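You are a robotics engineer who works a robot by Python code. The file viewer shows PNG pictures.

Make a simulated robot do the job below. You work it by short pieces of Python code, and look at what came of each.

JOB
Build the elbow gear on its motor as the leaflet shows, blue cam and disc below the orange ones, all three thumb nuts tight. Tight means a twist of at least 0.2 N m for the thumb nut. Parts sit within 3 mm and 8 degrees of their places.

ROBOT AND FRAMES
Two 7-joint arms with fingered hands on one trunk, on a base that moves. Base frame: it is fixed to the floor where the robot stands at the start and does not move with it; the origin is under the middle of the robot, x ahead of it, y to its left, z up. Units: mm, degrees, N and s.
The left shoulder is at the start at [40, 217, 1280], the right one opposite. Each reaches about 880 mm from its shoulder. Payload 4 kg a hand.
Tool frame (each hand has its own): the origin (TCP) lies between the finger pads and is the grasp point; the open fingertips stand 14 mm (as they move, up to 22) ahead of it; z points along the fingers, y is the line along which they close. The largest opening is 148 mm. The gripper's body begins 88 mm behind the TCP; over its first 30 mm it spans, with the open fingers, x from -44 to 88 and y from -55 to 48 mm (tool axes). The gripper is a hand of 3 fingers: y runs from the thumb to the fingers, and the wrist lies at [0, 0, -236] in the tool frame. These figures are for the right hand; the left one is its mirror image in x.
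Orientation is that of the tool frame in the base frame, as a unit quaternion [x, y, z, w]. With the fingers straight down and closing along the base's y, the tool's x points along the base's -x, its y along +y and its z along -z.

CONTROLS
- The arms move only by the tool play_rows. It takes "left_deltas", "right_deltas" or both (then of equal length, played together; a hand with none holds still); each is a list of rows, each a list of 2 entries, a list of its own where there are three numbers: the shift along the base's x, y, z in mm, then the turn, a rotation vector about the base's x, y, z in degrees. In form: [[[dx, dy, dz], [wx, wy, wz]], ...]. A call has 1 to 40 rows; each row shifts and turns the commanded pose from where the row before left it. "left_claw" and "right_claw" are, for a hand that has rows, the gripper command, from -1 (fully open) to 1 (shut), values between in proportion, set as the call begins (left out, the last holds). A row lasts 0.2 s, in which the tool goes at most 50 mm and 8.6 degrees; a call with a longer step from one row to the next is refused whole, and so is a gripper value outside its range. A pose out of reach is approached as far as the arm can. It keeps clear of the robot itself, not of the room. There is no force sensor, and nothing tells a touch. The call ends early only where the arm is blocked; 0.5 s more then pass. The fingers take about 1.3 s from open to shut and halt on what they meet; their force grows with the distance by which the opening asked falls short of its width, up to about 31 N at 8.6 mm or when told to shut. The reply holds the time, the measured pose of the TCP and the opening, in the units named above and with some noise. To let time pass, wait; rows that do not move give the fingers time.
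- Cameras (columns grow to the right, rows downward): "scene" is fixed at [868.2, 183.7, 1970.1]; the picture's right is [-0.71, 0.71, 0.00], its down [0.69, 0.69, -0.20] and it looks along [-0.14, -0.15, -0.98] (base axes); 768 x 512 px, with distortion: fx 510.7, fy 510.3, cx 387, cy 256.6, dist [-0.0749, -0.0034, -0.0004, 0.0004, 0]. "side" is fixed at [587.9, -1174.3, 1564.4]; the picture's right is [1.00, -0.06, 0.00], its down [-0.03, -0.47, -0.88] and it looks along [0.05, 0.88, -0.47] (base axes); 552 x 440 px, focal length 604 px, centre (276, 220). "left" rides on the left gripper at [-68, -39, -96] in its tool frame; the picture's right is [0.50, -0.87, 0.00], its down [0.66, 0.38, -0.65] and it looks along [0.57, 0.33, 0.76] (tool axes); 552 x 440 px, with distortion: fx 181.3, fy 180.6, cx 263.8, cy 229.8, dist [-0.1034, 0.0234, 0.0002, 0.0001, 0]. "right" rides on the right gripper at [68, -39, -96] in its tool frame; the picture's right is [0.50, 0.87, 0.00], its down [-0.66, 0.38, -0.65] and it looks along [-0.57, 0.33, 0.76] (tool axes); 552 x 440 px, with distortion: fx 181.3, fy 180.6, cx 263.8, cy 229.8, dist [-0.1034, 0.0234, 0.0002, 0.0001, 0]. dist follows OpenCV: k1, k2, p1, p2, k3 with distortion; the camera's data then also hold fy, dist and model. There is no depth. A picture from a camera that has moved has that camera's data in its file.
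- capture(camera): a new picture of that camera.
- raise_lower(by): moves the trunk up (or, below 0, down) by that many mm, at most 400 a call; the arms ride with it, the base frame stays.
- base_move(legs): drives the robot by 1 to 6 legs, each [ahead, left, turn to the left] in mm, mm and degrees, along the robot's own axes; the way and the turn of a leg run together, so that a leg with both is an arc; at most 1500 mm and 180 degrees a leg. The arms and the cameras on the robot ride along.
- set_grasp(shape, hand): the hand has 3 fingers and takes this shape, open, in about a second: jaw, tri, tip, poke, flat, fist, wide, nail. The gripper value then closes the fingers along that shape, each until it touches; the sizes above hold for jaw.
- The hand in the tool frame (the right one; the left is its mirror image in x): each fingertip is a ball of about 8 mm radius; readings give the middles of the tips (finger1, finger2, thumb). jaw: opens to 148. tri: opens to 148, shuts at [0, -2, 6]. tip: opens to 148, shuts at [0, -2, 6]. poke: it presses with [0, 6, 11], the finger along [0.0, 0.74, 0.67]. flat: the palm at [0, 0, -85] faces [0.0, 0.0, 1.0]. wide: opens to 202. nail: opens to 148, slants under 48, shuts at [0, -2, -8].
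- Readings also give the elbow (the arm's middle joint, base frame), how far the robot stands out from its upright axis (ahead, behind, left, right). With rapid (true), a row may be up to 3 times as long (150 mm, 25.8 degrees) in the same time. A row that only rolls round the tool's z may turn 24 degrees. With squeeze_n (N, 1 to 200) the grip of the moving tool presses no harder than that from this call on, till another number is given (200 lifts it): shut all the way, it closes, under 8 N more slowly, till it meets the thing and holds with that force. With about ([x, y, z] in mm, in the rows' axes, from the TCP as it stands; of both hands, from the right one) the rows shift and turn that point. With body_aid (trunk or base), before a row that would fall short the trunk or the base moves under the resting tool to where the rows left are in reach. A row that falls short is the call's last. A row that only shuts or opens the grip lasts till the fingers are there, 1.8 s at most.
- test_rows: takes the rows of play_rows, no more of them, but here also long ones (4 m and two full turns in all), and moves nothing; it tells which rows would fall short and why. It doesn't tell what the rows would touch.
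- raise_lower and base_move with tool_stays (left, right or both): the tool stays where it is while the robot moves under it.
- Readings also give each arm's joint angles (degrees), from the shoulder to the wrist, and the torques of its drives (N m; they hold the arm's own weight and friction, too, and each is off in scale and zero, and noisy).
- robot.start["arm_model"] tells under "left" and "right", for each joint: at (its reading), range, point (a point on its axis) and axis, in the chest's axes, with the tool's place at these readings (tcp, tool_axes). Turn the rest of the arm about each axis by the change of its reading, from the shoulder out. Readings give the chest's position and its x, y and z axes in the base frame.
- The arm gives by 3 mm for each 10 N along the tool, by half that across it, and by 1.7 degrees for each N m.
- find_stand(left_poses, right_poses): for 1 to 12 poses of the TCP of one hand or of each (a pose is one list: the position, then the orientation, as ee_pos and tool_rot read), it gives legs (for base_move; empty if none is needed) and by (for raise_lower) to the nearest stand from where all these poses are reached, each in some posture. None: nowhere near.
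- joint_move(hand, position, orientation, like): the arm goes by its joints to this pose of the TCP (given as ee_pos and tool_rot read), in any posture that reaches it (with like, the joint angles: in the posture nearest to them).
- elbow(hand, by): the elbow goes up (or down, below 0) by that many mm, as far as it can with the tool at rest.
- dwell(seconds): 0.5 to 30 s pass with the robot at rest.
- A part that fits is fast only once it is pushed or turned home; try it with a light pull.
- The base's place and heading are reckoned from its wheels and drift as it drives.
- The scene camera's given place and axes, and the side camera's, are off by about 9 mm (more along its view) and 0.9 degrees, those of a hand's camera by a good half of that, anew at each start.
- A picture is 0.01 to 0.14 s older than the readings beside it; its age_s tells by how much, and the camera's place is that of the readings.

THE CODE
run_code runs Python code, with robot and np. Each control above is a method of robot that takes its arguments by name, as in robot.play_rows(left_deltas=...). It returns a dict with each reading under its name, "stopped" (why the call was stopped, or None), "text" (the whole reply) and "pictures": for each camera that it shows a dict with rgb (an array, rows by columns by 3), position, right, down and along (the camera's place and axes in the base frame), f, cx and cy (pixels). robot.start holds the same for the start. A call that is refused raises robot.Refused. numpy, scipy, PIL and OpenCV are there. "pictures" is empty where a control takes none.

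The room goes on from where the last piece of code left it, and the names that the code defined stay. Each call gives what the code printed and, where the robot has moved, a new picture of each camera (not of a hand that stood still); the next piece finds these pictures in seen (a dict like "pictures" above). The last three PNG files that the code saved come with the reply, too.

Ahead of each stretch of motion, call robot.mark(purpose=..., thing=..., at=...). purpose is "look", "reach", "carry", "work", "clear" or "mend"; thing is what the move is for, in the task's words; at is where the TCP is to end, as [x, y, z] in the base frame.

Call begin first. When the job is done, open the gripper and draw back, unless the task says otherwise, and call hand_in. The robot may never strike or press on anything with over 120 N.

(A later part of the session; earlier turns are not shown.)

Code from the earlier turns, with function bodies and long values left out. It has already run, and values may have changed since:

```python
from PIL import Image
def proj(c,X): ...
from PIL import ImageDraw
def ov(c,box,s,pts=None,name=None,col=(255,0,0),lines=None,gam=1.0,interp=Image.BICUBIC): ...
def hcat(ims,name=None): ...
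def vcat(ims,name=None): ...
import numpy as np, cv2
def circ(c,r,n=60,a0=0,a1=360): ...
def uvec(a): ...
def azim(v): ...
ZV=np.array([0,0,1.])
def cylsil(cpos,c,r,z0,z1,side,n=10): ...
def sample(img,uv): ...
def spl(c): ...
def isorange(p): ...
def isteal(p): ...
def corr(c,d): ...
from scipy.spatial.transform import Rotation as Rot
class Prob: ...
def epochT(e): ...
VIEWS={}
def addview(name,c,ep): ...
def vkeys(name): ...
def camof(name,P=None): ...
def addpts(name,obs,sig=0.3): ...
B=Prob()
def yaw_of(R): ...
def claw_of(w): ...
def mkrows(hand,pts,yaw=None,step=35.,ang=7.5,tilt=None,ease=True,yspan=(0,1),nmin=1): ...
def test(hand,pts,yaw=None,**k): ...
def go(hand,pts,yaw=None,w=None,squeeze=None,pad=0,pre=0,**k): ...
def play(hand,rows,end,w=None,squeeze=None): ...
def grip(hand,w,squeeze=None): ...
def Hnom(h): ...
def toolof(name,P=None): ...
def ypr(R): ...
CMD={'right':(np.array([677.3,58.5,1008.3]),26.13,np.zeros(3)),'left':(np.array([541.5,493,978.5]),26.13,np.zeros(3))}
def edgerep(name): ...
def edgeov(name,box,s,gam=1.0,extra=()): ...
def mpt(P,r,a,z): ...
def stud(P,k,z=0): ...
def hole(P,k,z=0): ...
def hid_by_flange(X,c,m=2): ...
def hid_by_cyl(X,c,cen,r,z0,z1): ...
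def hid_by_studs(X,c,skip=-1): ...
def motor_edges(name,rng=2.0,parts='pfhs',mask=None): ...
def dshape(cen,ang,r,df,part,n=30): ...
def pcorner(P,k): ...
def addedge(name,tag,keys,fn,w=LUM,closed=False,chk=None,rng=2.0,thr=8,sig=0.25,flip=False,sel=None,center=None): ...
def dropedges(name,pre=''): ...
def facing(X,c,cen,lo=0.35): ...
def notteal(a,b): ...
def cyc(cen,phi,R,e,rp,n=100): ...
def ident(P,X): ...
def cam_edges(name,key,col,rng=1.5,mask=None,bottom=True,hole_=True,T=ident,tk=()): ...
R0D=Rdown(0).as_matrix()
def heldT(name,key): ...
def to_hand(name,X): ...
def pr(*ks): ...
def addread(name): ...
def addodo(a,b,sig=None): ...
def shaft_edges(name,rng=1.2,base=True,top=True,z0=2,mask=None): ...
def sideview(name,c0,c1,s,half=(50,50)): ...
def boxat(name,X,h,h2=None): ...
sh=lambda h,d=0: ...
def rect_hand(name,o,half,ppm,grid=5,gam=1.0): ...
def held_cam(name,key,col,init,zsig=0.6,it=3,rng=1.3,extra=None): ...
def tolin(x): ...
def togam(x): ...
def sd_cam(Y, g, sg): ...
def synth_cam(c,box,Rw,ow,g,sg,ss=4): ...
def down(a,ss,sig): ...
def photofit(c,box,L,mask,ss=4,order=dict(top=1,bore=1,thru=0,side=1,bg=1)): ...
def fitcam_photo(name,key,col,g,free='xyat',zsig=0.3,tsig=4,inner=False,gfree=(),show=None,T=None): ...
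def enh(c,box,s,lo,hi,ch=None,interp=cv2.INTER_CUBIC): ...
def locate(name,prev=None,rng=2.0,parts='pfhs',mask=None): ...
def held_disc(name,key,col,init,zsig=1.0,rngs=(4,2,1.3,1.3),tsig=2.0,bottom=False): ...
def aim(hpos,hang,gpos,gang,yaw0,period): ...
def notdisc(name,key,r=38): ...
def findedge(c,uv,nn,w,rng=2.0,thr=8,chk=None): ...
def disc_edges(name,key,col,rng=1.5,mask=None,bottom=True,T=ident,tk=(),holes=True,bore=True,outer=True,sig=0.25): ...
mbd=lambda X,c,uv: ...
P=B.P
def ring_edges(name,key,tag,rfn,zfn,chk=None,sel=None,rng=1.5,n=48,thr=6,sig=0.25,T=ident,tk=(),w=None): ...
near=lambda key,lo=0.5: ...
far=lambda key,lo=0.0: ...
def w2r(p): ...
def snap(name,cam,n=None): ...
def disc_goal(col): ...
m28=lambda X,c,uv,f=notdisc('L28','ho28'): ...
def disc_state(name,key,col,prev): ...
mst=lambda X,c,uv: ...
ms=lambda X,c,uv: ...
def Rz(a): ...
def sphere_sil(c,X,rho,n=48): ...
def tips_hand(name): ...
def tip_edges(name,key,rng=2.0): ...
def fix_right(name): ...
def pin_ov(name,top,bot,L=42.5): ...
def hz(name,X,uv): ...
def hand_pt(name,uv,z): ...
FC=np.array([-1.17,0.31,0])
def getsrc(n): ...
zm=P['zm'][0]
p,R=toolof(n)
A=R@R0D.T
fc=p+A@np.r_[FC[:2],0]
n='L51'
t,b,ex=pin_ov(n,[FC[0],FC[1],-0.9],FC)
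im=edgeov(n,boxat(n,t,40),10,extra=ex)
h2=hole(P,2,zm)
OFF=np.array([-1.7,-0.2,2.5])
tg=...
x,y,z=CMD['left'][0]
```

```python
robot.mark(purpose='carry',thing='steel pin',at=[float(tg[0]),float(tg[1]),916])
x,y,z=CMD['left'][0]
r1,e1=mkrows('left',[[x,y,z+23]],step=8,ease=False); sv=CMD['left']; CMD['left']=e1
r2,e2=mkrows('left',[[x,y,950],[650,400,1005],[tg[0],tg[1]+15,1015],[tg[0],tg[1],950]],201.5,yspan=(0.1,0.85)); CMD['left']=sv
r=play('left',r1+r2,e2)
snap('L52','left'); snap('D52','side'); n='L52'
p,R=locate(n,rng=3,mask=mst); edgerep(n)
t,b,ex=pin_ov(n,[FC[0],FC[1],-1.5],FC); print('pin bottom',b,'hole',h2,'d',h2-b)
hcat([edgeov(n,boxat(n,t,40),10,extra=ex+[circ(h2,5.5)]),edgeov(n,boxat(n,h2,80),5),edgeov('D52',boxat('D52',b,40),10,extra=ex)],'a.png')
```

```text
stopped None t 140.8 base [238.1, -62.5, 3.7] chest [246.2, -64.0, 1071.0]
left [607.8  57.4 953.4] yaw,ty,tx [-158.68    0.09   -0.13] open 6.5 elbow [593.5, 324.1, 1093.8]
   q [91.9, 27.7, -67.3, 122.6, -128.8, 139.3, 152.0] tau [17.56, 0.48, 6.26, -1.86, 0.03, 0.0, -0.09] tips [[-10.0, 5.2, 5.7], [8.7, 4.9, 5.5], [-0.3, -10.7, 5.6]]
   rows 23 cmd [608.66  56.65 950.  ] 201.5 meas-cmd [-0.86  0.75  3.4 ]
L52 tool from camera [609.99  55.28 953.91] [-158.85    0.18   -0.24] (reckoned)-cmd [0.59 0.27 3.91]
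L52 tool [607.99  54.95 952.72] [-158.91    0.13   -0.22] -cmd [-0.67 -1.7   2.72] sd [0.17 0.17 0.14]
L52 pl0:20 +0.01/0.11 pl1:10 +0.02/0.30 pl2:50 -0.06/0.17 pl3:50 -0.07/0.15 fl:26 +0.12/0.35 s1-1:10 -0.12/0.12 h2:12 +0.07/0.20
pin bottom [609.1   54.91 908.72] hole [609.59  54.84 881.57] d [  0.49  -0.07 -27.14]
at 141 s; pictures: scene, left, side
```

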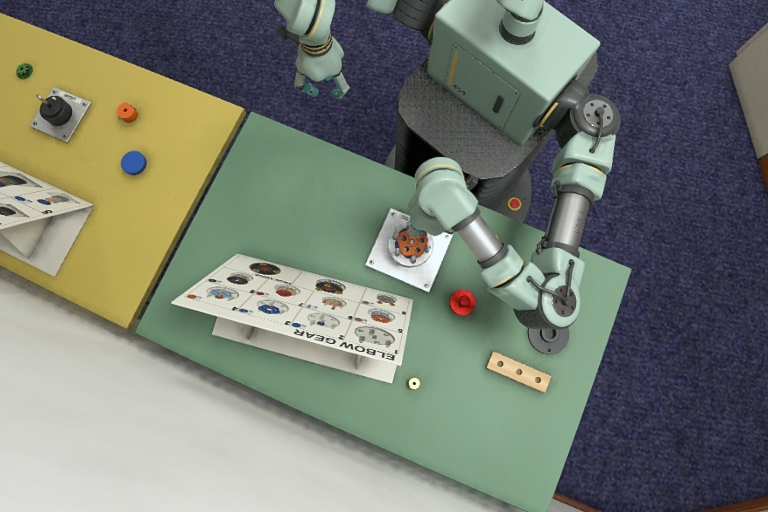

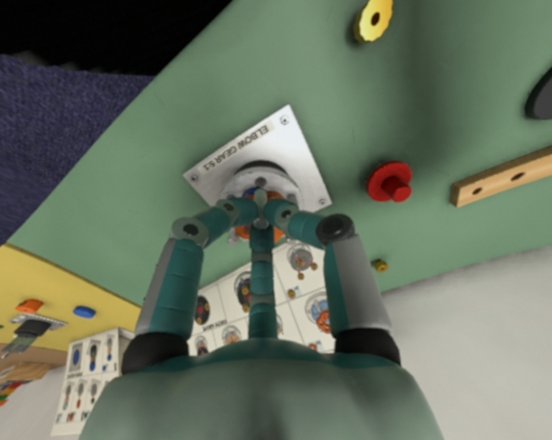

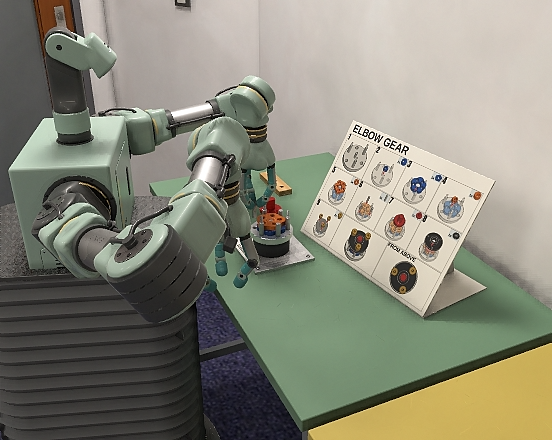

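```python
im=hcat([edgeov(n,boxat(n,t,35),10,extra=ex+[circ(h2,5.5)]),edgeov('D52',boxat('D52',b,35),10,extra=ex)]); im.save('b.png')
```

```text
at 141 s; pictures: b.png
```

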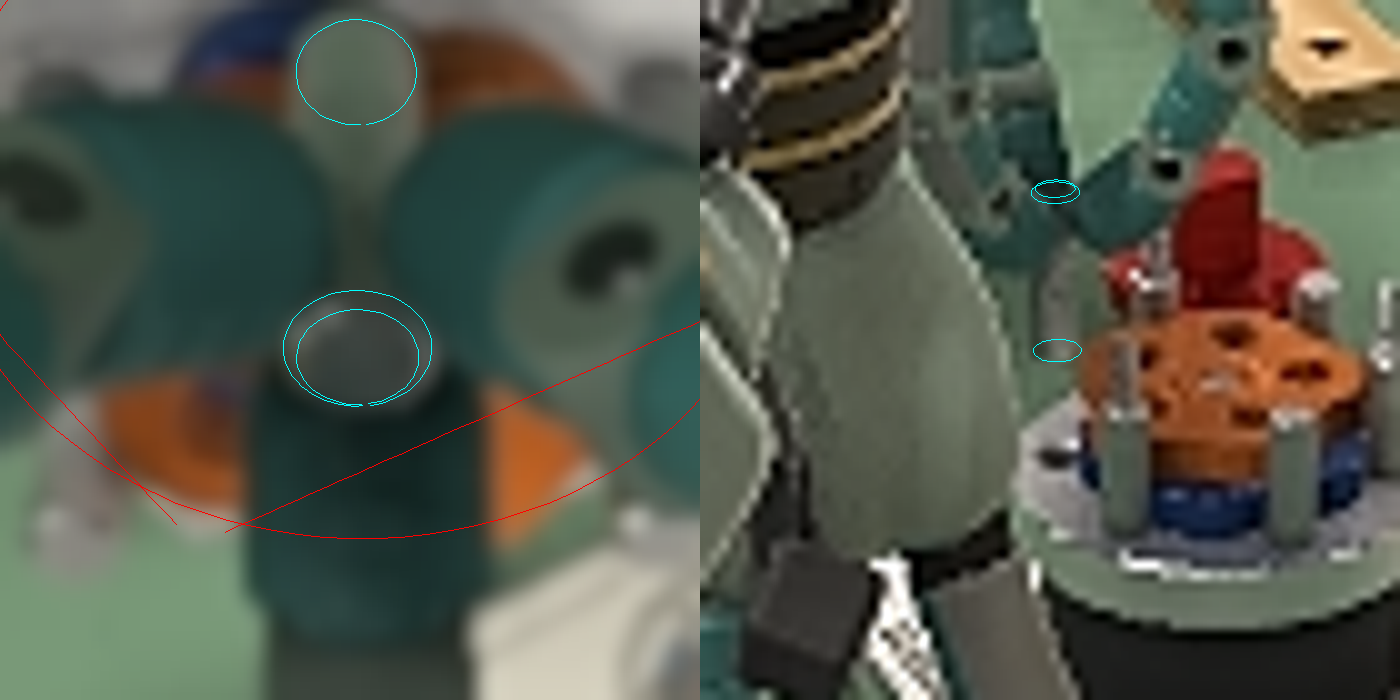

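```python
im=hcat([edgeov(n,boxat(n,b,22),16,extra=ex+[circ(h2,5.5)]),ov(camof(n),boxat(n,b,22),16)]); im.save('b.png')
```

```text
at 141 s; pictures: b.png
```

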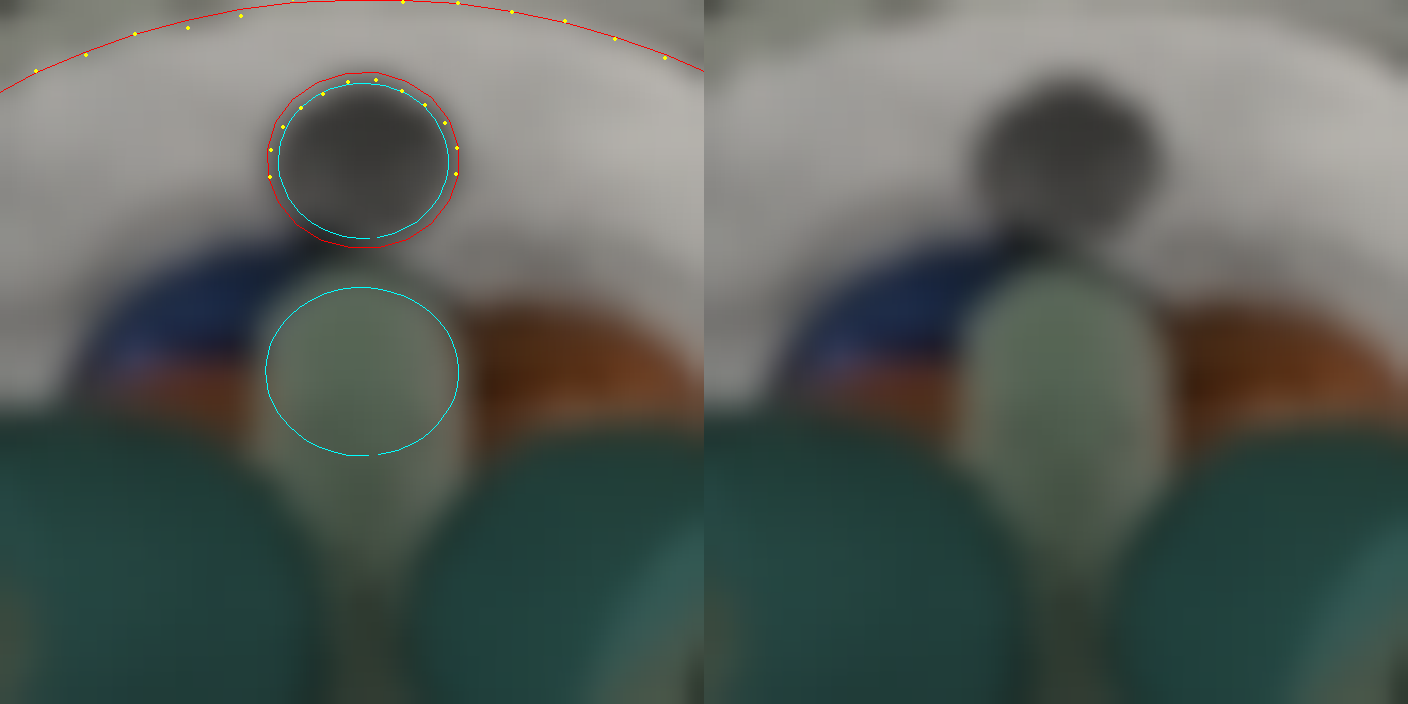

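```python
ims=[]
for m in ('L44','L45','L46','L47','L52'):
    if m not in VIEWS: continue
    c=VIEWS[m]; print(m,c['read']['cmd']['left'][:2],c['read']['left_opening'] if 'left_opening' in c['read'] else '',toolof(m)[0])
    t_,b_,ex_=pin_ov(m,[FC[0],FC[1],-1.5],FC)
    ims.append(edgeov(m,(246,172,278,232),11,extra=ex_))
hcat(ims).save('b.png')
```

```text
L44 (array([677. , 416.3, 867.2]), 21.5) 7.4 [678.39 413.83 869.67]
L45 (array([672.58,  82.37, 950.  ]), 81.5) 7.2 [671.65  80.18 953.11]
L46 (array([671.93,  82.22, 925.5 ]), 81.5) 7.2 [670.2   80.85 928.71]
L47 (array([672.43,  80.92, 916.  ]), 81.5) 7.5 [670.66  79.08 919.2 ]
L52 (array([608.66,  56.65, 950.  ]), 201.5) 6.5 [607.99  54.95 952.72]
at 141 s; pictures: b.png
```

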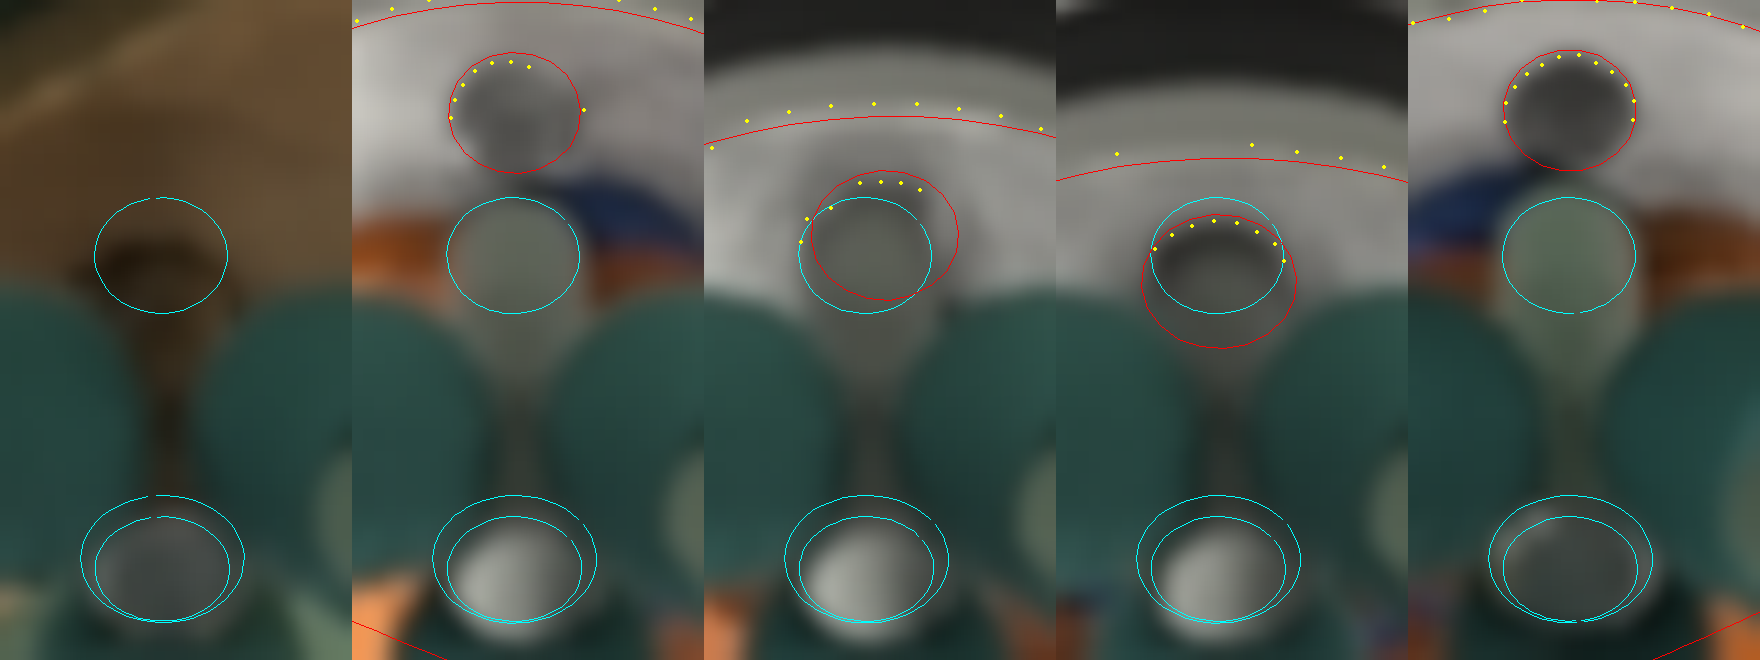

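```python
r=go('left',[[609.7,55.85,926]],step=9)
snap('L53','left'); snap('D53','side'); n='L53'
p,R=locate(n,rng=3,mask=mst); edgerep(n)
t,b,ex=pin_ov(n,[FC[0],FC[1],-1.5],FC); print('pin bottom',b,'hole',h2,'d',h2-b)
hcat([edgeov(n,(246,172,278,232),11,extra=ex),ov(camof(n),(246,172,278,232),11),edgeov('D53',boxat('D53',b,30),11,extra=ex+[circ(h2,5.5)])]).save('b.png')
```

```text
stopped None t 142.1 base [238.1, -62.5, 3.7] chest [246.3, -64.1, 1071.0]
left [608.8  56.3 930.4] yaw,ty,tx [-158.57    0.11   -0.02] open 6.5 elbow [594.5, 322.4, 1073.6]
   q [88.9, 28.0, -68.6, 124.0, -131.0, 137.5, 153.4] tau [17.46, 0.62, 5.9, -1.71, -0.09, -0.12, -0.06] tips [[-10.0, 5.2, 5.7], [8.7, 4.9, 5.5], [-0.3, -10.7, 5.6]]
   rows 4 cmd [609.7   55.85 926.  ] 201.5 meas-cmd [-0.9   0.45  4.4 ]
L53 tool from camera [608.38  54.71 928.97] [-158.93    0.11   -0.09] (reckoned)-cmd [-2.05  0.5   2.97]
L53 tool [608.39  53.96 928.95] [-158.92    0.06   -0.14] -cmd [-1.31 -1.89  2.95] sd [0.17 0.16 0.14]
L53 pl0:16 +0.04/0.09 pl1:4 +0.57/0.31 pl2:50 -0.16/0.16 pl3:50 -0.03/0.18 fl:24 +0.11/0.57 h2:10 -0.04/0.18
pin bottom [609.55  53.98 884.94] hole [609.59  54.84 881.57] d [ 0.04  0.87 -3.37]
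at 142 s; pictures: scene, left, side, b.png
```

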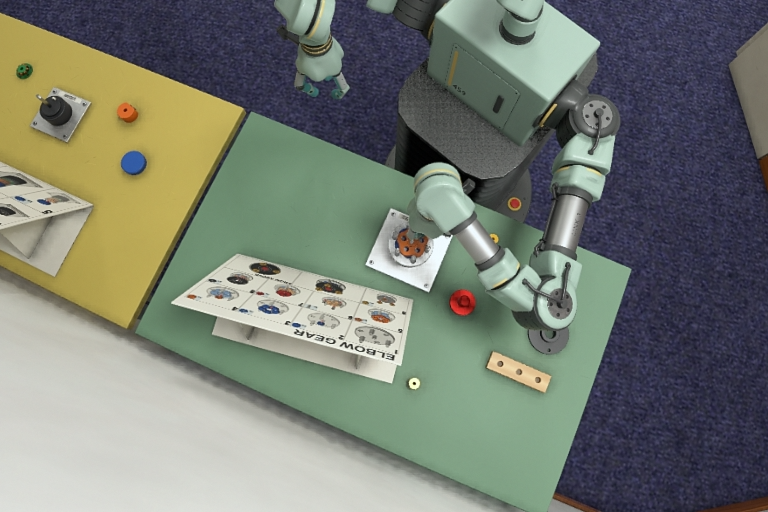

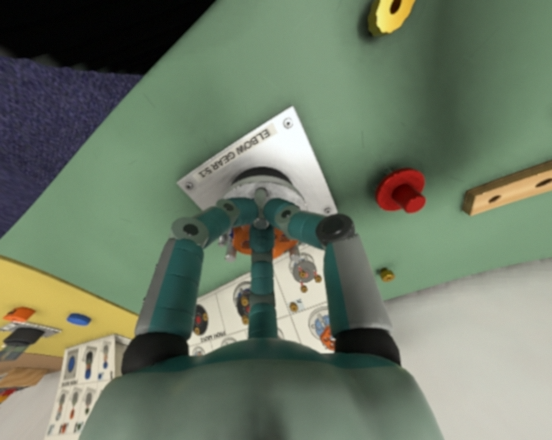

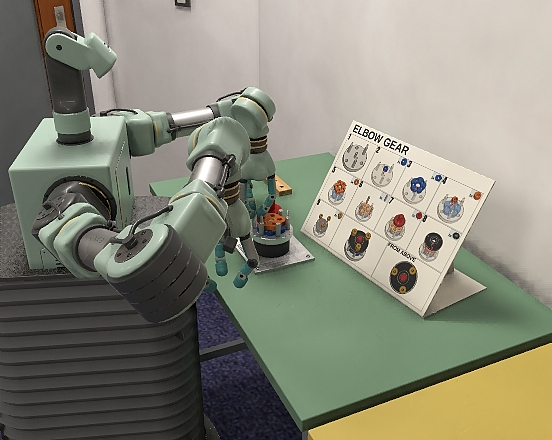

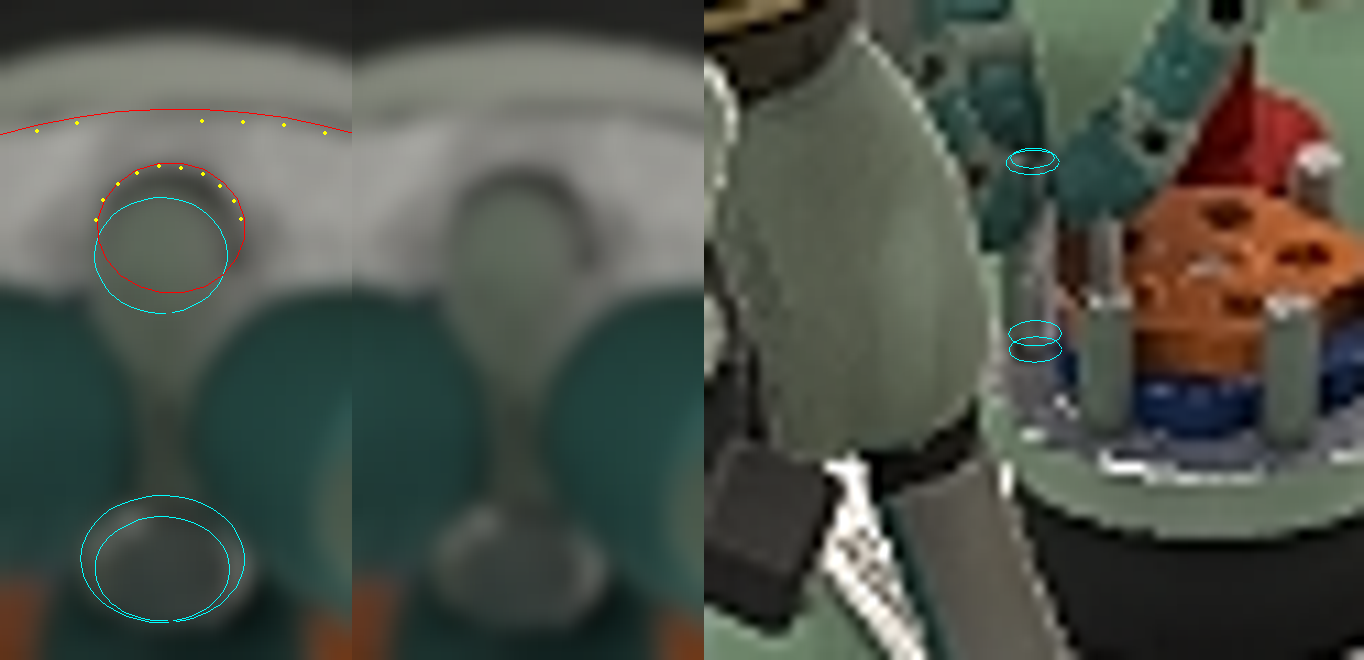

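```python
r=go('left',[[610.0,56.75,924.5],[610.0,56.75,916]],step=4)
snap('L54','left'); n='L54'
p,R=locate(n,rng=3,mask=mst); edgerep(n)
t,b,ex=pin_ov(n,[FC[0],FC[1],-1.5],FC); print('pin bottom',b,'hole',h2,'d',h2-b)
hcat([edgeov(n,(246,172,278,232),11,extra=ex),ov(camof(n),(246,172,278,232),11)]).save('b.png')
```

```text
stopped None t 143.2 base [238.1, -62.5, 3.7] chest [246.3, -64.1, 1071.0]
left [608.8  58.2 919.6] yaw,ty,tx [-158.57    0.09   -0.13] open 6.5 elbow [593.7, 323.9, 1068.1]
   q [87.7, 28.4, -69.1, 124.6, -131.8, 136.7, 153.6] tau [17.21, 0.6, 5.81, -1.39, -0.04, -0.02, -0.09] tips [[-10.2, 6.4, 5.8], [8.7, 4.9, 5.5], [-0.3, -10.7, 5.6]]
   rows 4 cmd [610.    56.75 916.  ] 201.5 meas-cmd [-1.2   1.45  3.6 ]
L54 tool from camera [609.21  55.42 918.62] [-158.94    0.15   -0.14] (reckoned)-cmd [-1.53  0.32  2.62]
L54 tool [608.5   55.3  918.89] [-158.88    0.1    -0.19] -cmd [-1.5  -1.45  2.89] sd [0.16 0.15 0.14]
L54 pl0:15 +0.03/0.10 pl2:49 -0.06/0.20 pl3:50 -0.10/0.16 fl:14 +0.21/0.65 h2:8 +0.03/0.30
pin bottom [609.62  55.29 874.88] hole [609.59  54.84 881.57] d [-0.03 -0.44  6.69]
at 143 s; pictures: scene, left, side, b.png
```

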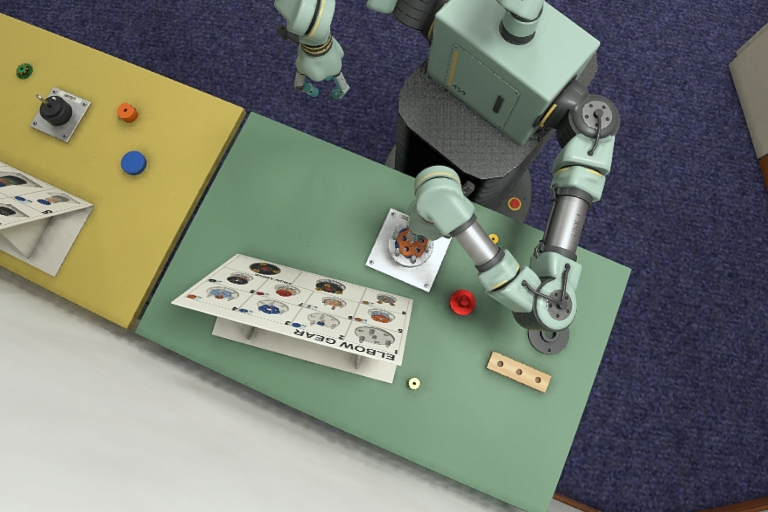

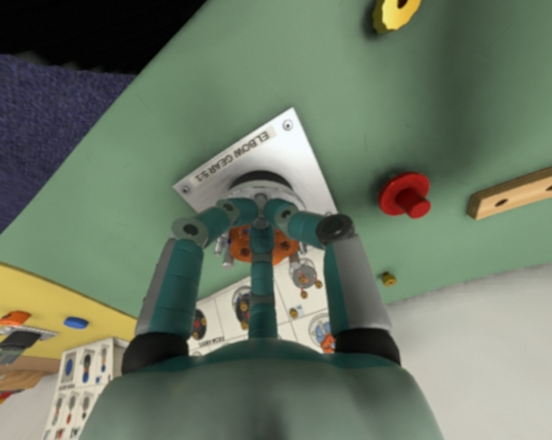

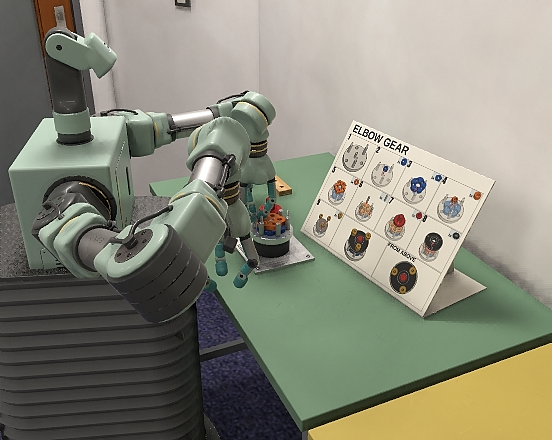

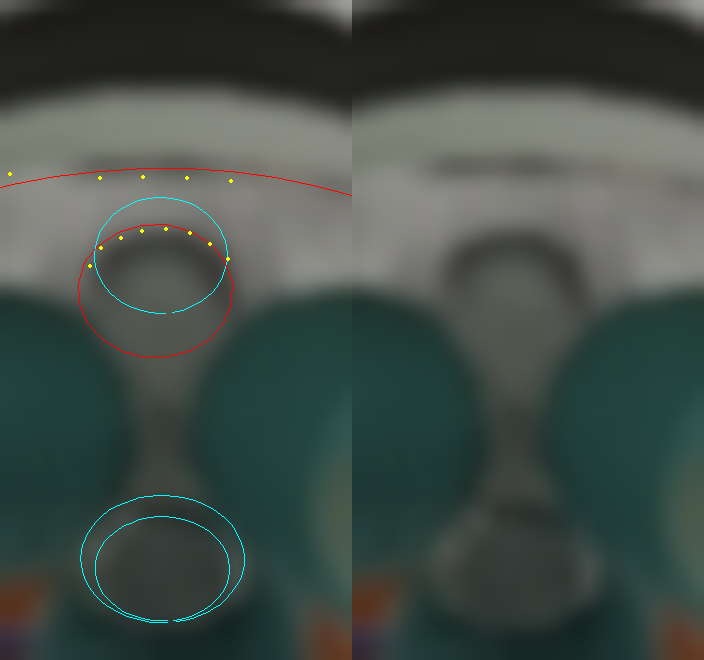

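```python
x,y,_=CMD['left'][0]
robot.mark(purpose='clear',thing='steel pin',at=[x,y,955])
r=go('left',[[x,y,955]],w=22,pre=2,step=12)
snap('L55','left'); snap('D55','side'); locate('L55',rng=3,mask=mst)
ex=[circ(hole(P,k,zm+31),4.5) for k in range(3)]
hcat([edgeov(n,boxat(n,mpt(P,0,0,zm+20),h),700/(2*h),extra=ex) for n,h in (('L55',50),('D55',32))]).save('b.png')
```

```text
stopped None t 145.9 base [238.1, -62.5, 3.7] chest [246.2, -64.1, 1071.0]
left [608.7  57.6 958.4] yaw,ty,tx [-158.57    0.11   -0.02] open 21.6 elbow [596.2, 318.5, 1100.6]
   q [92.7, 27.8, -67.3, 122.1, -128.2, 139.3, 151.7] tau [18.34, -0.52, 5.91, -2.42, 0.05, 0.03, -0.13] tips [[-15.7, 9.8, 6.3], [17.0, 9.5, 5.9], [0.4, -19.1, 6.4]]
   rows 6 cmd [610.    56.75 955.  ] 201.5 meas-cmd [-1.3   0.85  3.4 ]
L55 tool from camera [610.39  56.63 958.59] [-158.89    0.17   -0.12] (reckoned)-cmd [-0.35  1.52  3.59]
L55 tool [608.72  55.25 957.77] [-158.87    0.12   -0.13] -cmd [-1.28 -1.5   2.77] sd [0.19 0.18 0.16]
at 146 s; pictures: scene, left, side, b.png
```

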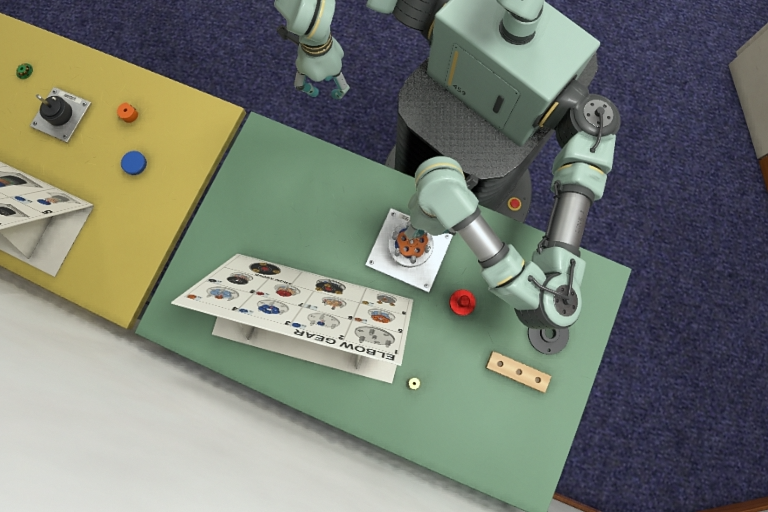

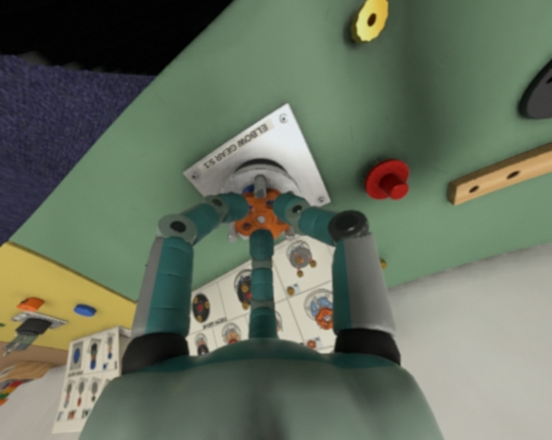

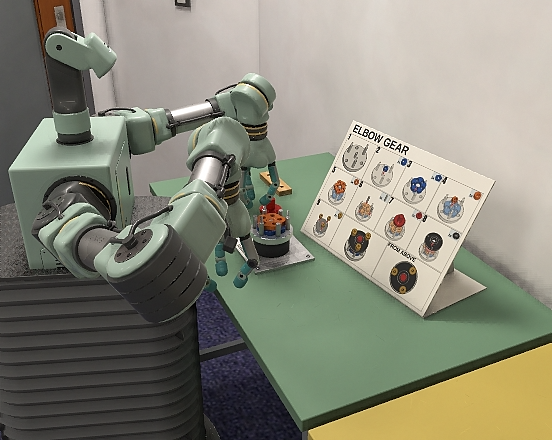

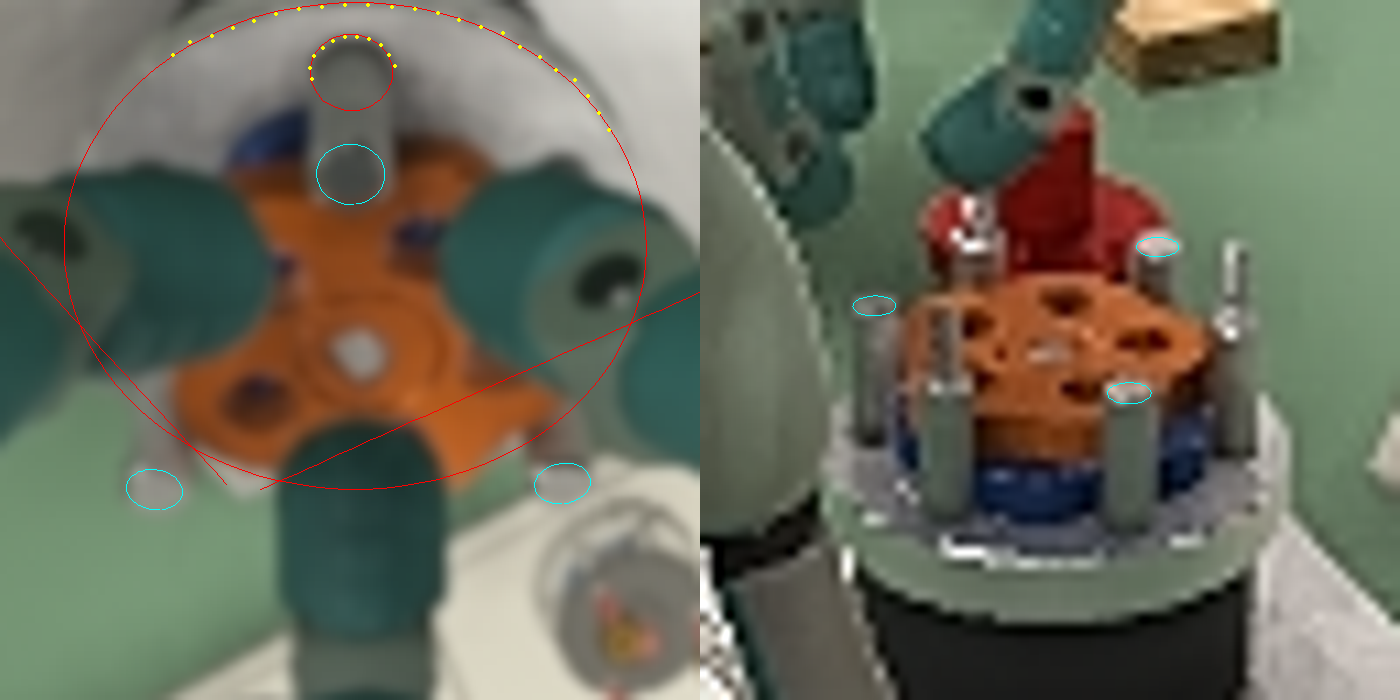

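```python
pr('p_red','discg'); print([ (k,B.P[k]) for k in B.P if k in('bd','od','bdisc','odisc','bcam','ocam')]); print([k for k in B.P if not k.startswith('v_')])
C=P['p_red']*[1,1,0]+835*ZV; rows=[]
for n in VIEWS:
    c=camof(n); d=C-c['position']; L=np.linalg.norm(d); 
    if d@c['along']<0.4*L: continue
    u,v=proj(c,C)[0]; H,W=c['rgb'].shape[:2]
    if not(10<u<W-10 and 10<v<H-10): continue
    col=c['f32'][int(v)-8:int(v)+8,int(u)-8:int(u)+8].reshape(-1,3); red=((col[:,0]>1.8*col[:,1])&(col[:,0]>1.8*col[:,2])).mean()
    sc=np.linalg.norm(proj(c,C+np.cross(d/L,ZV)/np.linalg.norm(np.cross(d/L,ZV)))[0]-[u,v])
    if red>0.1: rows.append((n,round(L),round(np.degrees(np.arcsin(-d[2]/L))),round(azim(-d)),round(sc,2),round(red,2)))
for q in rows: print(q)
```

```text
p_red [654.17 218.51 874.21] sd None
   discg [ 2.5   6.22 10.09 20.52  6.25 11.63] sd None
[('bcam', array([ 948.15, -272.18,  831.2 ,   38.22])), ('ocam', array([ 834.6 , -255.98,  831.19,  120.  ])), ('bdisc', array([ 706.42, -318.34,  831.01,   11.68])), ('odisc', array([794.16, 446.46, 831.01,  -6.78]))]
['he_scene', 'he_side', 'he_right', 'he_left', 'ep0', 'ep1', 'p_A', 'p_B', 'p_C', 'p_D', 'p_bc', 'p_bd', 'p_c1', 'p_c2', 'p_c3', 'p_h1', 'p_h2', 'p_h3', 'p_hub', 'p_lfA', 'p_lfB', 'p_lfC', 'p_lfD', 'p_n1', 'p_n2', 'p_n3', 'p_oc', 'p_od', 'p_p1', 'p_p2', 'p_p3', 'p_red', 'p_sA', 'p_sB', 'p_sD', 'p_w1', 'p_w2', 'p_w3', 'p_w4', 'p_sC', 'mot', 'ring', 'plate', 'zpl', 'zm', 'flr', 'rh', 'rs', 'zt', 'eb_scene', 'eb_side', 'eb_right', 'eb_left', 'camg', 'bcam', 'ocam', 'discg', 'bdisc', 'odisc', 'hb', 'hb_t', 'shaft', 'hb6', 'hb6_t', 'bcs', 'hd12', 'hd12_t', 'hd13', 'hd13_t', 'hd14', 'hd14_t', 'hd15', 'hd15_t', 'hd16', 'hd16_t', 'bds', 'ocs', 'ep2', 'ho27', 'ho27_t', 'ho28', 'ho28_t', 'ho29', 'ho29_t', 'ho30',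 'ho30_t', 'ho31', 'ho31_t', 'ods', 'tp']
('S0', 1163, 79, -8, np.float64(0.45), np.float64(1.0))
('D0', 1573, 28, -93, np.float64(0.38), np.float64(0.56))
('R0', 652, 47, -130, np.float64(0.29), np.float64(0.63))
('R1', 530, 64, -96, np.float64(0.37), np.float64(0.94))
('L1', 529, 59, 96, np.float64(0.7), np.float64(1.0))
('R2', 354, 50, -97, np.float64(0.54), np.float64(0.99))
('R3', 645, 12, -54, np.float64(0.46), np.float64(0.49))
('S3', 1163, 79, -8, np.float64(0.45), np.float64(0.56))
('R4', 641, 9, -54, np.float64(0.5), np.float64(0.42))
('D4', 1573, 28, -93, np.float64(0.38), np.float64(0.33))
('R5', 641, 9, -54, np.float64(0.5), np.float64(0.46))
('D5', 1573, 28, -93, np.float64(0.38), np.float64(0.33))
('R6', 323, 39, -102, np.float64(0.59), np.float64(0.96))
('R8', 300, 35, -105, np.float64(0.66), np.float64(0.29))
('D8', 1573, 28, -93, np.float64(0.38), np.float64(0.11))
('R9', 291, 33, -105, np.float64(0.69), np.float64(0.13))
('R10', 334, 40, -103, np.float64(0.58), np.float64(0.95))
('D10', 1573, 28, -93, np.float64(0.38), np.float64(0.42))
('D11', 1573, 28, -93, np.float64(0.38), np.float64(0.56))
('D12', 1573, 28, -93, np.float64(0.38), np.float64(0.56))
('R13', 322, 41, -105, np.float64(0.6), np.float64(0.99))
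('R14', 310, 38, -105, np.float64(0.63), np.float64(0.98))
('R15', 296, 35, -105, np.float64(0.66), np.float64(0.99))
('D15', 1573, 28, -93, np.float64(0.38), np.float64(0.18))
('R16', 289, 33, -105, np.float64(0.69), np.float64(0.98))
('D16', 1573, 28, -93, np.float64(0.38), np.float64(0.19))
('R17', 332, 41, -104, np.float64(0.59), np.float64(0.98))
('D17', 1573, 28, -93, np.float64(0.38), np.float64(0.54))
('S17', 1163, 79, -8, np.float64(0.45), np.float64(0.56))
('D18', 1573, 28, -93, np.float64(0.38), np.float64(0.55))
('D20', 1573, 28, -93, np.float64(0.38), np.float64(0.55))
('R21', 266, 44, -67, np.float64(0.98), np.float64(1.0))
('D21', 1573, 28, -93, np.float64(0.38), np.float64(0.22))
('R22', 258, 42, -66, np.float64(1.04), np.float64(1.0))
('D22', 1573, 28, -93, np.float64(0.38), np.float64(0.3))
('R23', 255, 41, -66, np.float64(1.06), np.float64(1.0))
('D23', 1573, 28, -93, np.float64(0.38), np.float64(0.31))
('R24', 301, 47, -69, np.float64(0.83), np.float64(1.0))
('D24', 1573, 28, -93, np.float64(0.38), np.float64(0.39))
('R25', 668, 22, -99, np.float64(0.31), np.float64(0.23))
('S25', 1163, 79, -8, np.float64(0.45), np.float64(0.57))
('D25', 1573, 28, -93, np.float64(0.38), np.float64(0.59))
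('L26', 333, 21, 44, np.float64(0.87), np.float64(0.87))
('D26', 1573, 28, -93, np.float64(0.38), np.float64(0.59))
('L27', 328, 18, 44, np.float64(0.92), np.float64(0.89))
('D27', 1573, 28, -93, np.float64(0.38), np.float64(0.59))
('L28', 287, 51, -65, np.float64(0.93), np.float64(1.0))
('D28', 1573, 28, -93, np.float64(0.38), np.float64(0.6))
('R28', 669, 22, -99, np.float64(0.31), np.float64(0.26))
('L29', 271, 47, -64, np.float64(0.99), np.float64(1.0))
('D29', 1573, 28, -93, np.float64(0.38), np.float64(0.65))
('L30', 264, 45, -65, np.float64(1.04), np.float64(1.0))
('D30', 1573, 28, -93, np.float64(0.38), np.float64(0.58))
('L31', 255, 44, -64, np.float64(1.1), np.float64(1.0))
('D31', 1573, 28, -93, np.float64(0.38), np.float64(0.62))
('L32', 289, 52, -64, np.float64(0.87), np.float64(1.0))
('D32', 1573, 28, -93, np.float64(0.38), np.float64(0.67))
('R32', 669, 22, -99, np.float64(0.31), np.float64(0.22))
('L33', 240, 41, 49, np.float64(1.04), np.float64(1.0))
('D33', 1573, 28, -93, np.float64(0.38), np.float64(0.55))
('L34', 230, 37, 49, np.float64(1.12), np.float64(1.0))
('D34', 1573, 28, -93, np.float64(0.38), np.float64(0.56))
('L35', 229, 37, 49, np.float64(1.13), np.float64(1.0))
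('D35', 1573, 28, -93, np.float64(0.38), np.float64(0.56))
('L36', 253, 43, 49, np.float64(0.97), np.float64(1.0))
('D36', 1573, 28, -93, np.float64(0.38), np.float64(0.56))
('R36', 667, 22, -99, np.float64(0.31), np.float64(0.18))
('L37', 363, 37, -83, np.float64(0.52), np.float64(0.94))
('D37', 1573, 28, -93, np.float64(0.38), np.float64(0.17))
('R37', 670, 22, -99, np.float64(0.31), np.float64(0.18))
('L38', 347, 35, -83, np.float64(0.55), np.float64(0.94))
('L39', 341, 33, -83, np.float64(0.56), np.float64(0.97))
('L40', 351, 36, -83, np.float64(0.54), np.float64(0.91))
('L41', 346, 35, -83, np.float64(0.55), np.float64(0.96))
('L42', 363, 38, -83, np.float64(0.52), np.float64(0.95))
('D42', 1573, 28, -93, np.float64(0.38), np.float64(0.13))
('L43', 251, 33, 60, np.float64(1.34), np.float64(1.0))
('L44', 251, 33, 60, np.float64(1.34), np.float64(1.0))
('L45', 244, 65, -47, np.float64(1.31), np.float64(1.0))
('D45', 1573, 28, -93, np.float64(0.38), np.float64(0.68))
('L46', 221, 63, -47, np.float64(1.52), np.float64(1.0))
('D46', 1573, 28, -93, np.float64(0.38), np.float64(0.43))
('L47', 214, 61, -48, np.float64(1.65), np.float64(1.0))
('D47', 1573, 28, -93, np.float64(0.38), np.float64(0.29))
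('L48', 245, 65, -48, np.float64(1.31), np.float64(1.0))
('D48', 1573, 28, -93, np.float64(0.38), np.float64(0.65))
('R48', 668, 22, -99, np.float64(0.31), np.float64(0.22))
('L49', 359, 28, 94, np.float64(0.55), np.float64(0.88))
('L50', 346, 24, 94, np.float64(0.59), np.float64(0.84))
('L51', 344, 24, 93, np.float64(0.59), np.float64(0.82))
('L52', 295, 48, -131, np.float64(0.82), np.float64(1.0))
('D52', 1573, 28, -93, np.float64(0.38), np.float64(0.69))
('L53', 278, 45, -130, np.float64(0.88), np.float64(1.0))
('D53', 1573, 28, -93, np.float64(0.38), np.float64(0.48))
('L54', 270, 44, -131, np.float64(0.92), np.float64(1.0))
('L55', 298, 49, -130, np.float64(0.8), np.float64(1.0))
('D55', 1573, 28, -93, np.float64(0.38), np.float64(0.68))
at 146 s; pictures: none, as the robot has not moved
```

```python
def lookat(name,X,half,ppm,gam=0.6,gain=1.0):
    """virtual upright pinhole view aimed at X; returns image and the virtual projection"""
    c=camof(name); d=np.array(X,float)-c['position']; L=np.linalg.norm(d); d/=L; rt=np.cross(d,ZV); rt/=np.linalg.norm(rt); dn=np.cross(d,rt)
    N=int(2*half*ppm); g=(np.arange(N)+.5)/ppm-half; U,V=np.meshgrid(g,g); Y=np.array(X)+U[...,None]*rt+V[...,None]*dn
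    uv=proj(c,Y.reshape(-1,3)).reshape(N,N,2); im=sample(spl(VIEWS[name]),uv)
    im=Image.fromarray((255*np.clip(gain*np.clip(im,0,255)/255,0,1)**gam).astype(np.uint8))
    def vp(Q):
        Q=np.atleast_2d(Q)-c['position']; return (np.stack([Q@rt,Q@dn],1)*L/(Q@d)[:,None]+half)*ppm
    ImageDraw.Draw(im).text((4,4),'%s az %.0f el %.0f'%(name,azim(-d),np.degrees(np.arcsin(-d[2]))),fill=(255,255,0))
    return im,vp
def drawon(im,vp,curves,col=(0,255,255)):
    im=im.copy(); d=ImageDraw.Draw(im)
    for X in curves: d.line([tuple(q) for q in vp(X)],fill=col)
    return im
C=P['p_red']*[1,1,0]+843*ZV
ims=[lookat(n,C,45,5,0.7)[0] for n in ('R3','R4','R16','R23','L26','L27','L35','L43','L31','L50','L54','L39')]
vcat([hcat(ims[i:i+4]) for i in (0,4,8)]).save('b.png')
```

```text
at 146 s; pictures: b.png
```

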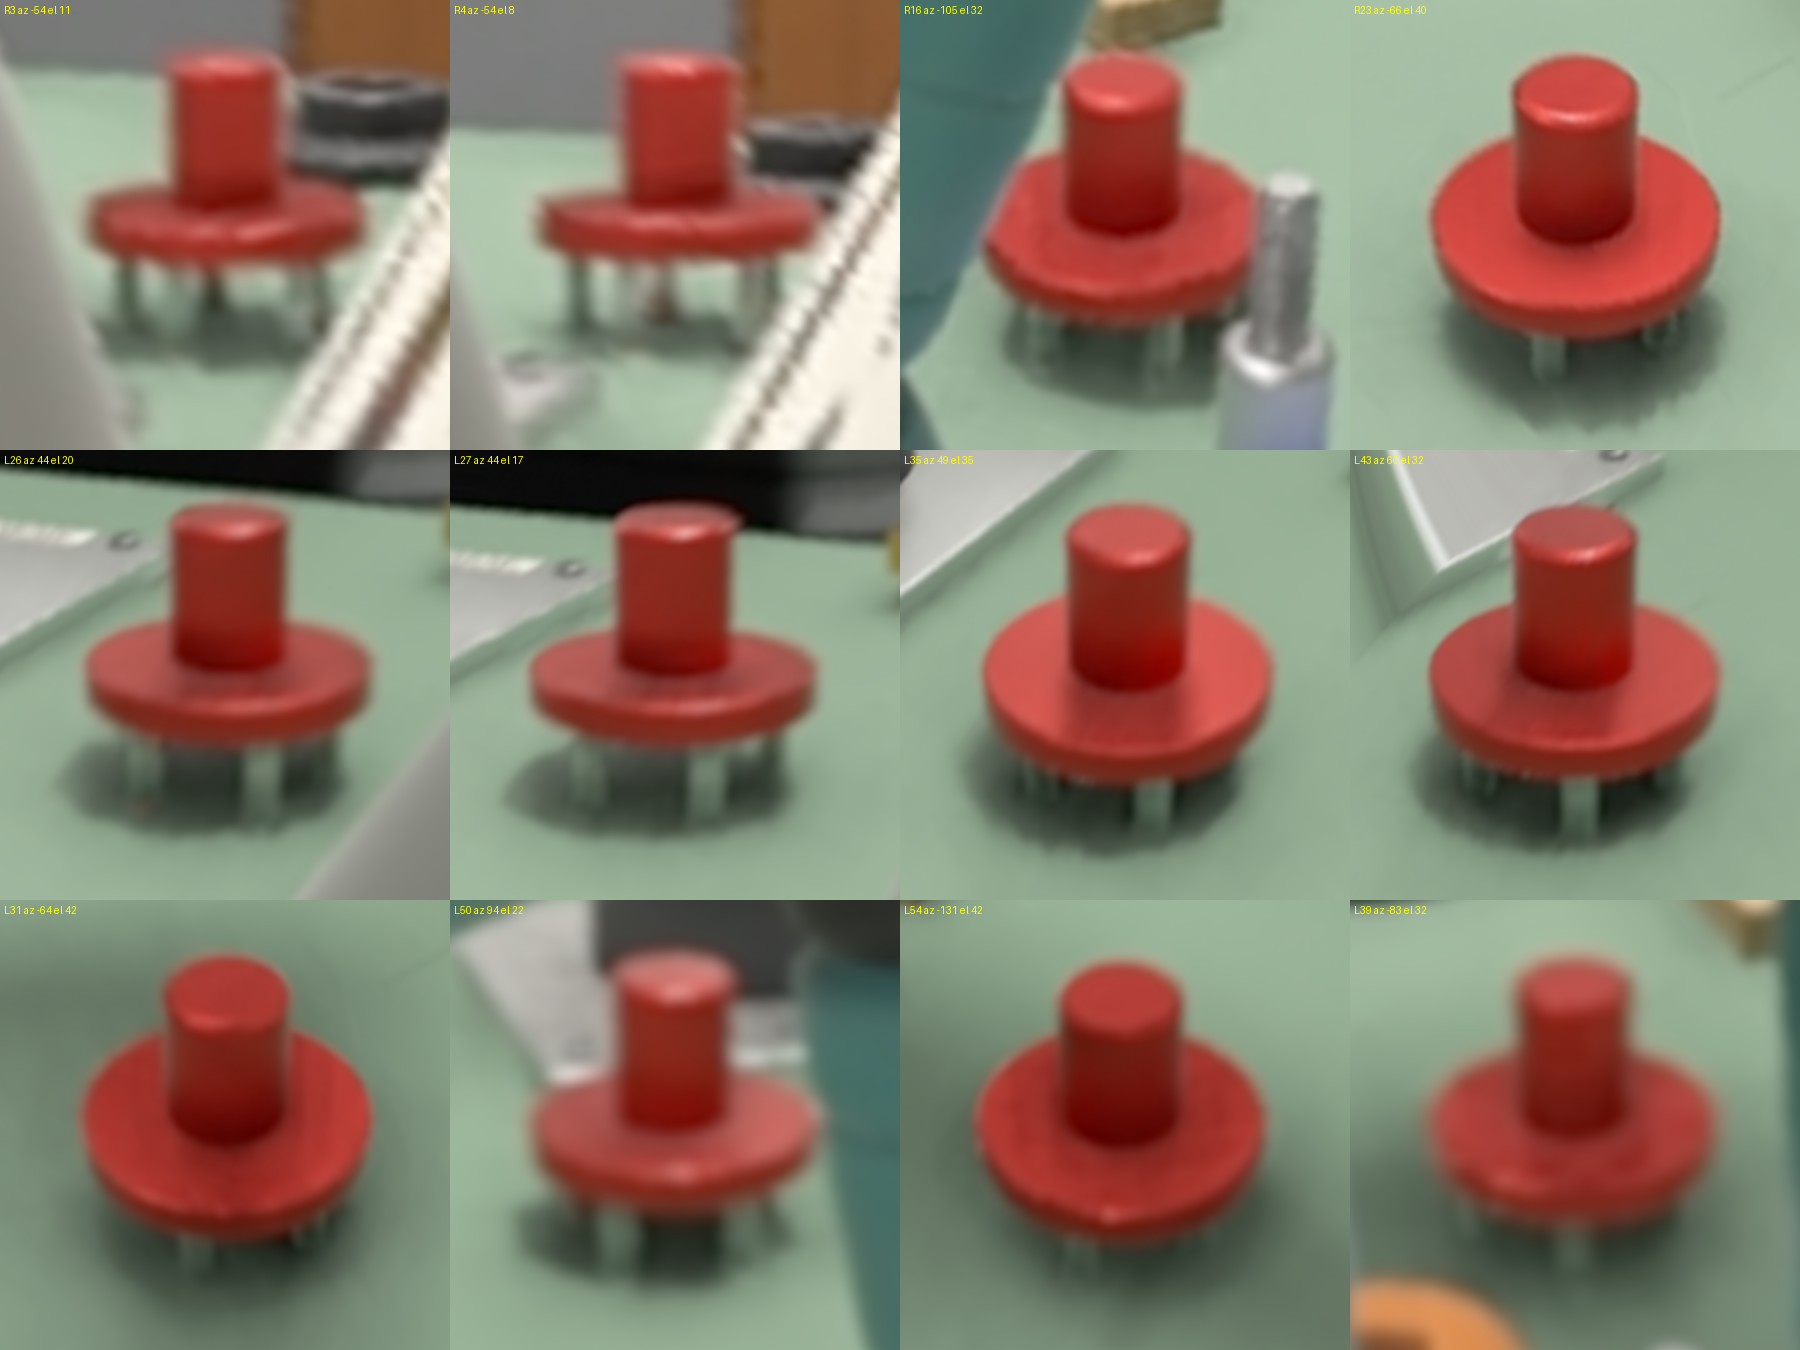

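```python
def isred(p): return (p[:,0]>1.6*p[:,1])&(p[:,0]>1.6*p[:,2])
# red=[x,y,z flange top]; redg=[flange r, flange thickness, shaft r, shaft height]
B.par('red',[654.2,218.5,846],[5,5,5]); B.par('redg',[28.3,6,11.3,28],[3,3,3,5])
WR=np.array([0.6,-1,0.])
def red_edges(name,key,rng=1.5,T=ident,tk=(),mask=None,w=WR,parts='tbsu',thr=6):
    m=(lambda X,c,uv:np.ones(len(X),bool)) if mask is None else mask
    ks=[key,'redg']+list(tk); cen=lambda P,dz=0:P[key][:3]+dz*ZV; C=lambda P,dz=0:T(P,cen(P,dz)[None]); ok=lambda a,b:isred(a)&~isred(b)&~isteal(b)
    fc=lambda X,c,dz=0:((X-C(B.P,dz))[:,:2]@((c['position']-C(B.P,dz)[0])[:2]/np.linalg.norm((c['position']-C(B.P,dz)[0])[:2])))/np.linalg.norm((X-C(B.P,dz))[:,:2],axis=1)
    if 't' in parts: addedge(name,key+'t',ks,lambda P,c:T(P,circ(cen(P,-0.3),P['redg'][0]-0.3,90)),w,True,ok,rng,thr,center=lambda P,X:C(P),sel=lambda X,c,uv:m(X,c,uv)&(fc(X,c)<0.05))
    if 'b' in parts: addedge(name,key+'b',ks,lambda P,c:T(P,circ(cen(P,0.3-P['redg'][1]),P['redg'][0]-0.3,90)),w,True,ok,rng,thr,center=lambda P,X:C(P,-P['redg'][1]),sel=lambda X,c,uv:m(X,c,uv)&(fc(X,c)>0.2))
    if 'u' in parts: addedge(name,key+'u',ks,lambda P,c:T(P,circ(cen(P,P['redg'][3]-0.3),P['redg'][2]-0.3,40)),w,True,ok,rng,thr,center=lambda P,X:C(P,P['redg'][3]),sel=lambda X,c,uv:m(X,c,uv)&(fc(X,c,28)<0.))
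    if 's' in parts:
      for sd in(-1,1):
        addedge(name,key+'s%+d'%sd,ks,lambda P,c,sd=sd:cylsil(c['position'],C(P)[0],P['redg'][2],C(P)[0][2]+8,C(P)[0][2]+P['redg'][3]-3,sd),w,False,ok,rng,thr,center=lambda P,X:C(P)*[1,1,0]+X[:,2:]*ZV,sel=m)
RV=['R2','R14','R16','R21','R22','R23','R24','L26','L27','L28','L31','L33','L35','L36','L39','L43','L45','L47','L49','L50','L52','L54','S0','R3','R4']
for rg in (3,2,1.3):
    for n in RV: red_edges(n,'red',rg)
    B.solve(['red','redg']+['v_'+n for n in RV],it=3)
pr('red','redg')
def redcurves(cen,az,T=ident):
    g=P['redg']; cen=np.array(cen[:3]); out=[circ(cen,g[0]),circ(cen-g[1]*ZV,g[0]),circ(cen+g[3]*ZV,g[2]),circ(cen,g[2])]
    return [T(P,X) for X in out]
ims=[]
for n in ('R16','R23','L26','L27','L35','L43','L31','L50'):
    im,vp=lookat(n,C,45,5,0.7); ims.append(drawon(im,vp,redcurves(P['red'],0)))
vcat([hcat(ims[i:i+4]) for i in (0,4)]).save('b.png')
```

```text
red [653.88 219.75 846.92] sd [0.03 0.05 0.07]
   redg [28.59  7.94 11.61 28.25] sd [0.02 0.06 0.02 0.04]
at 146 s; pictures: b.png
```

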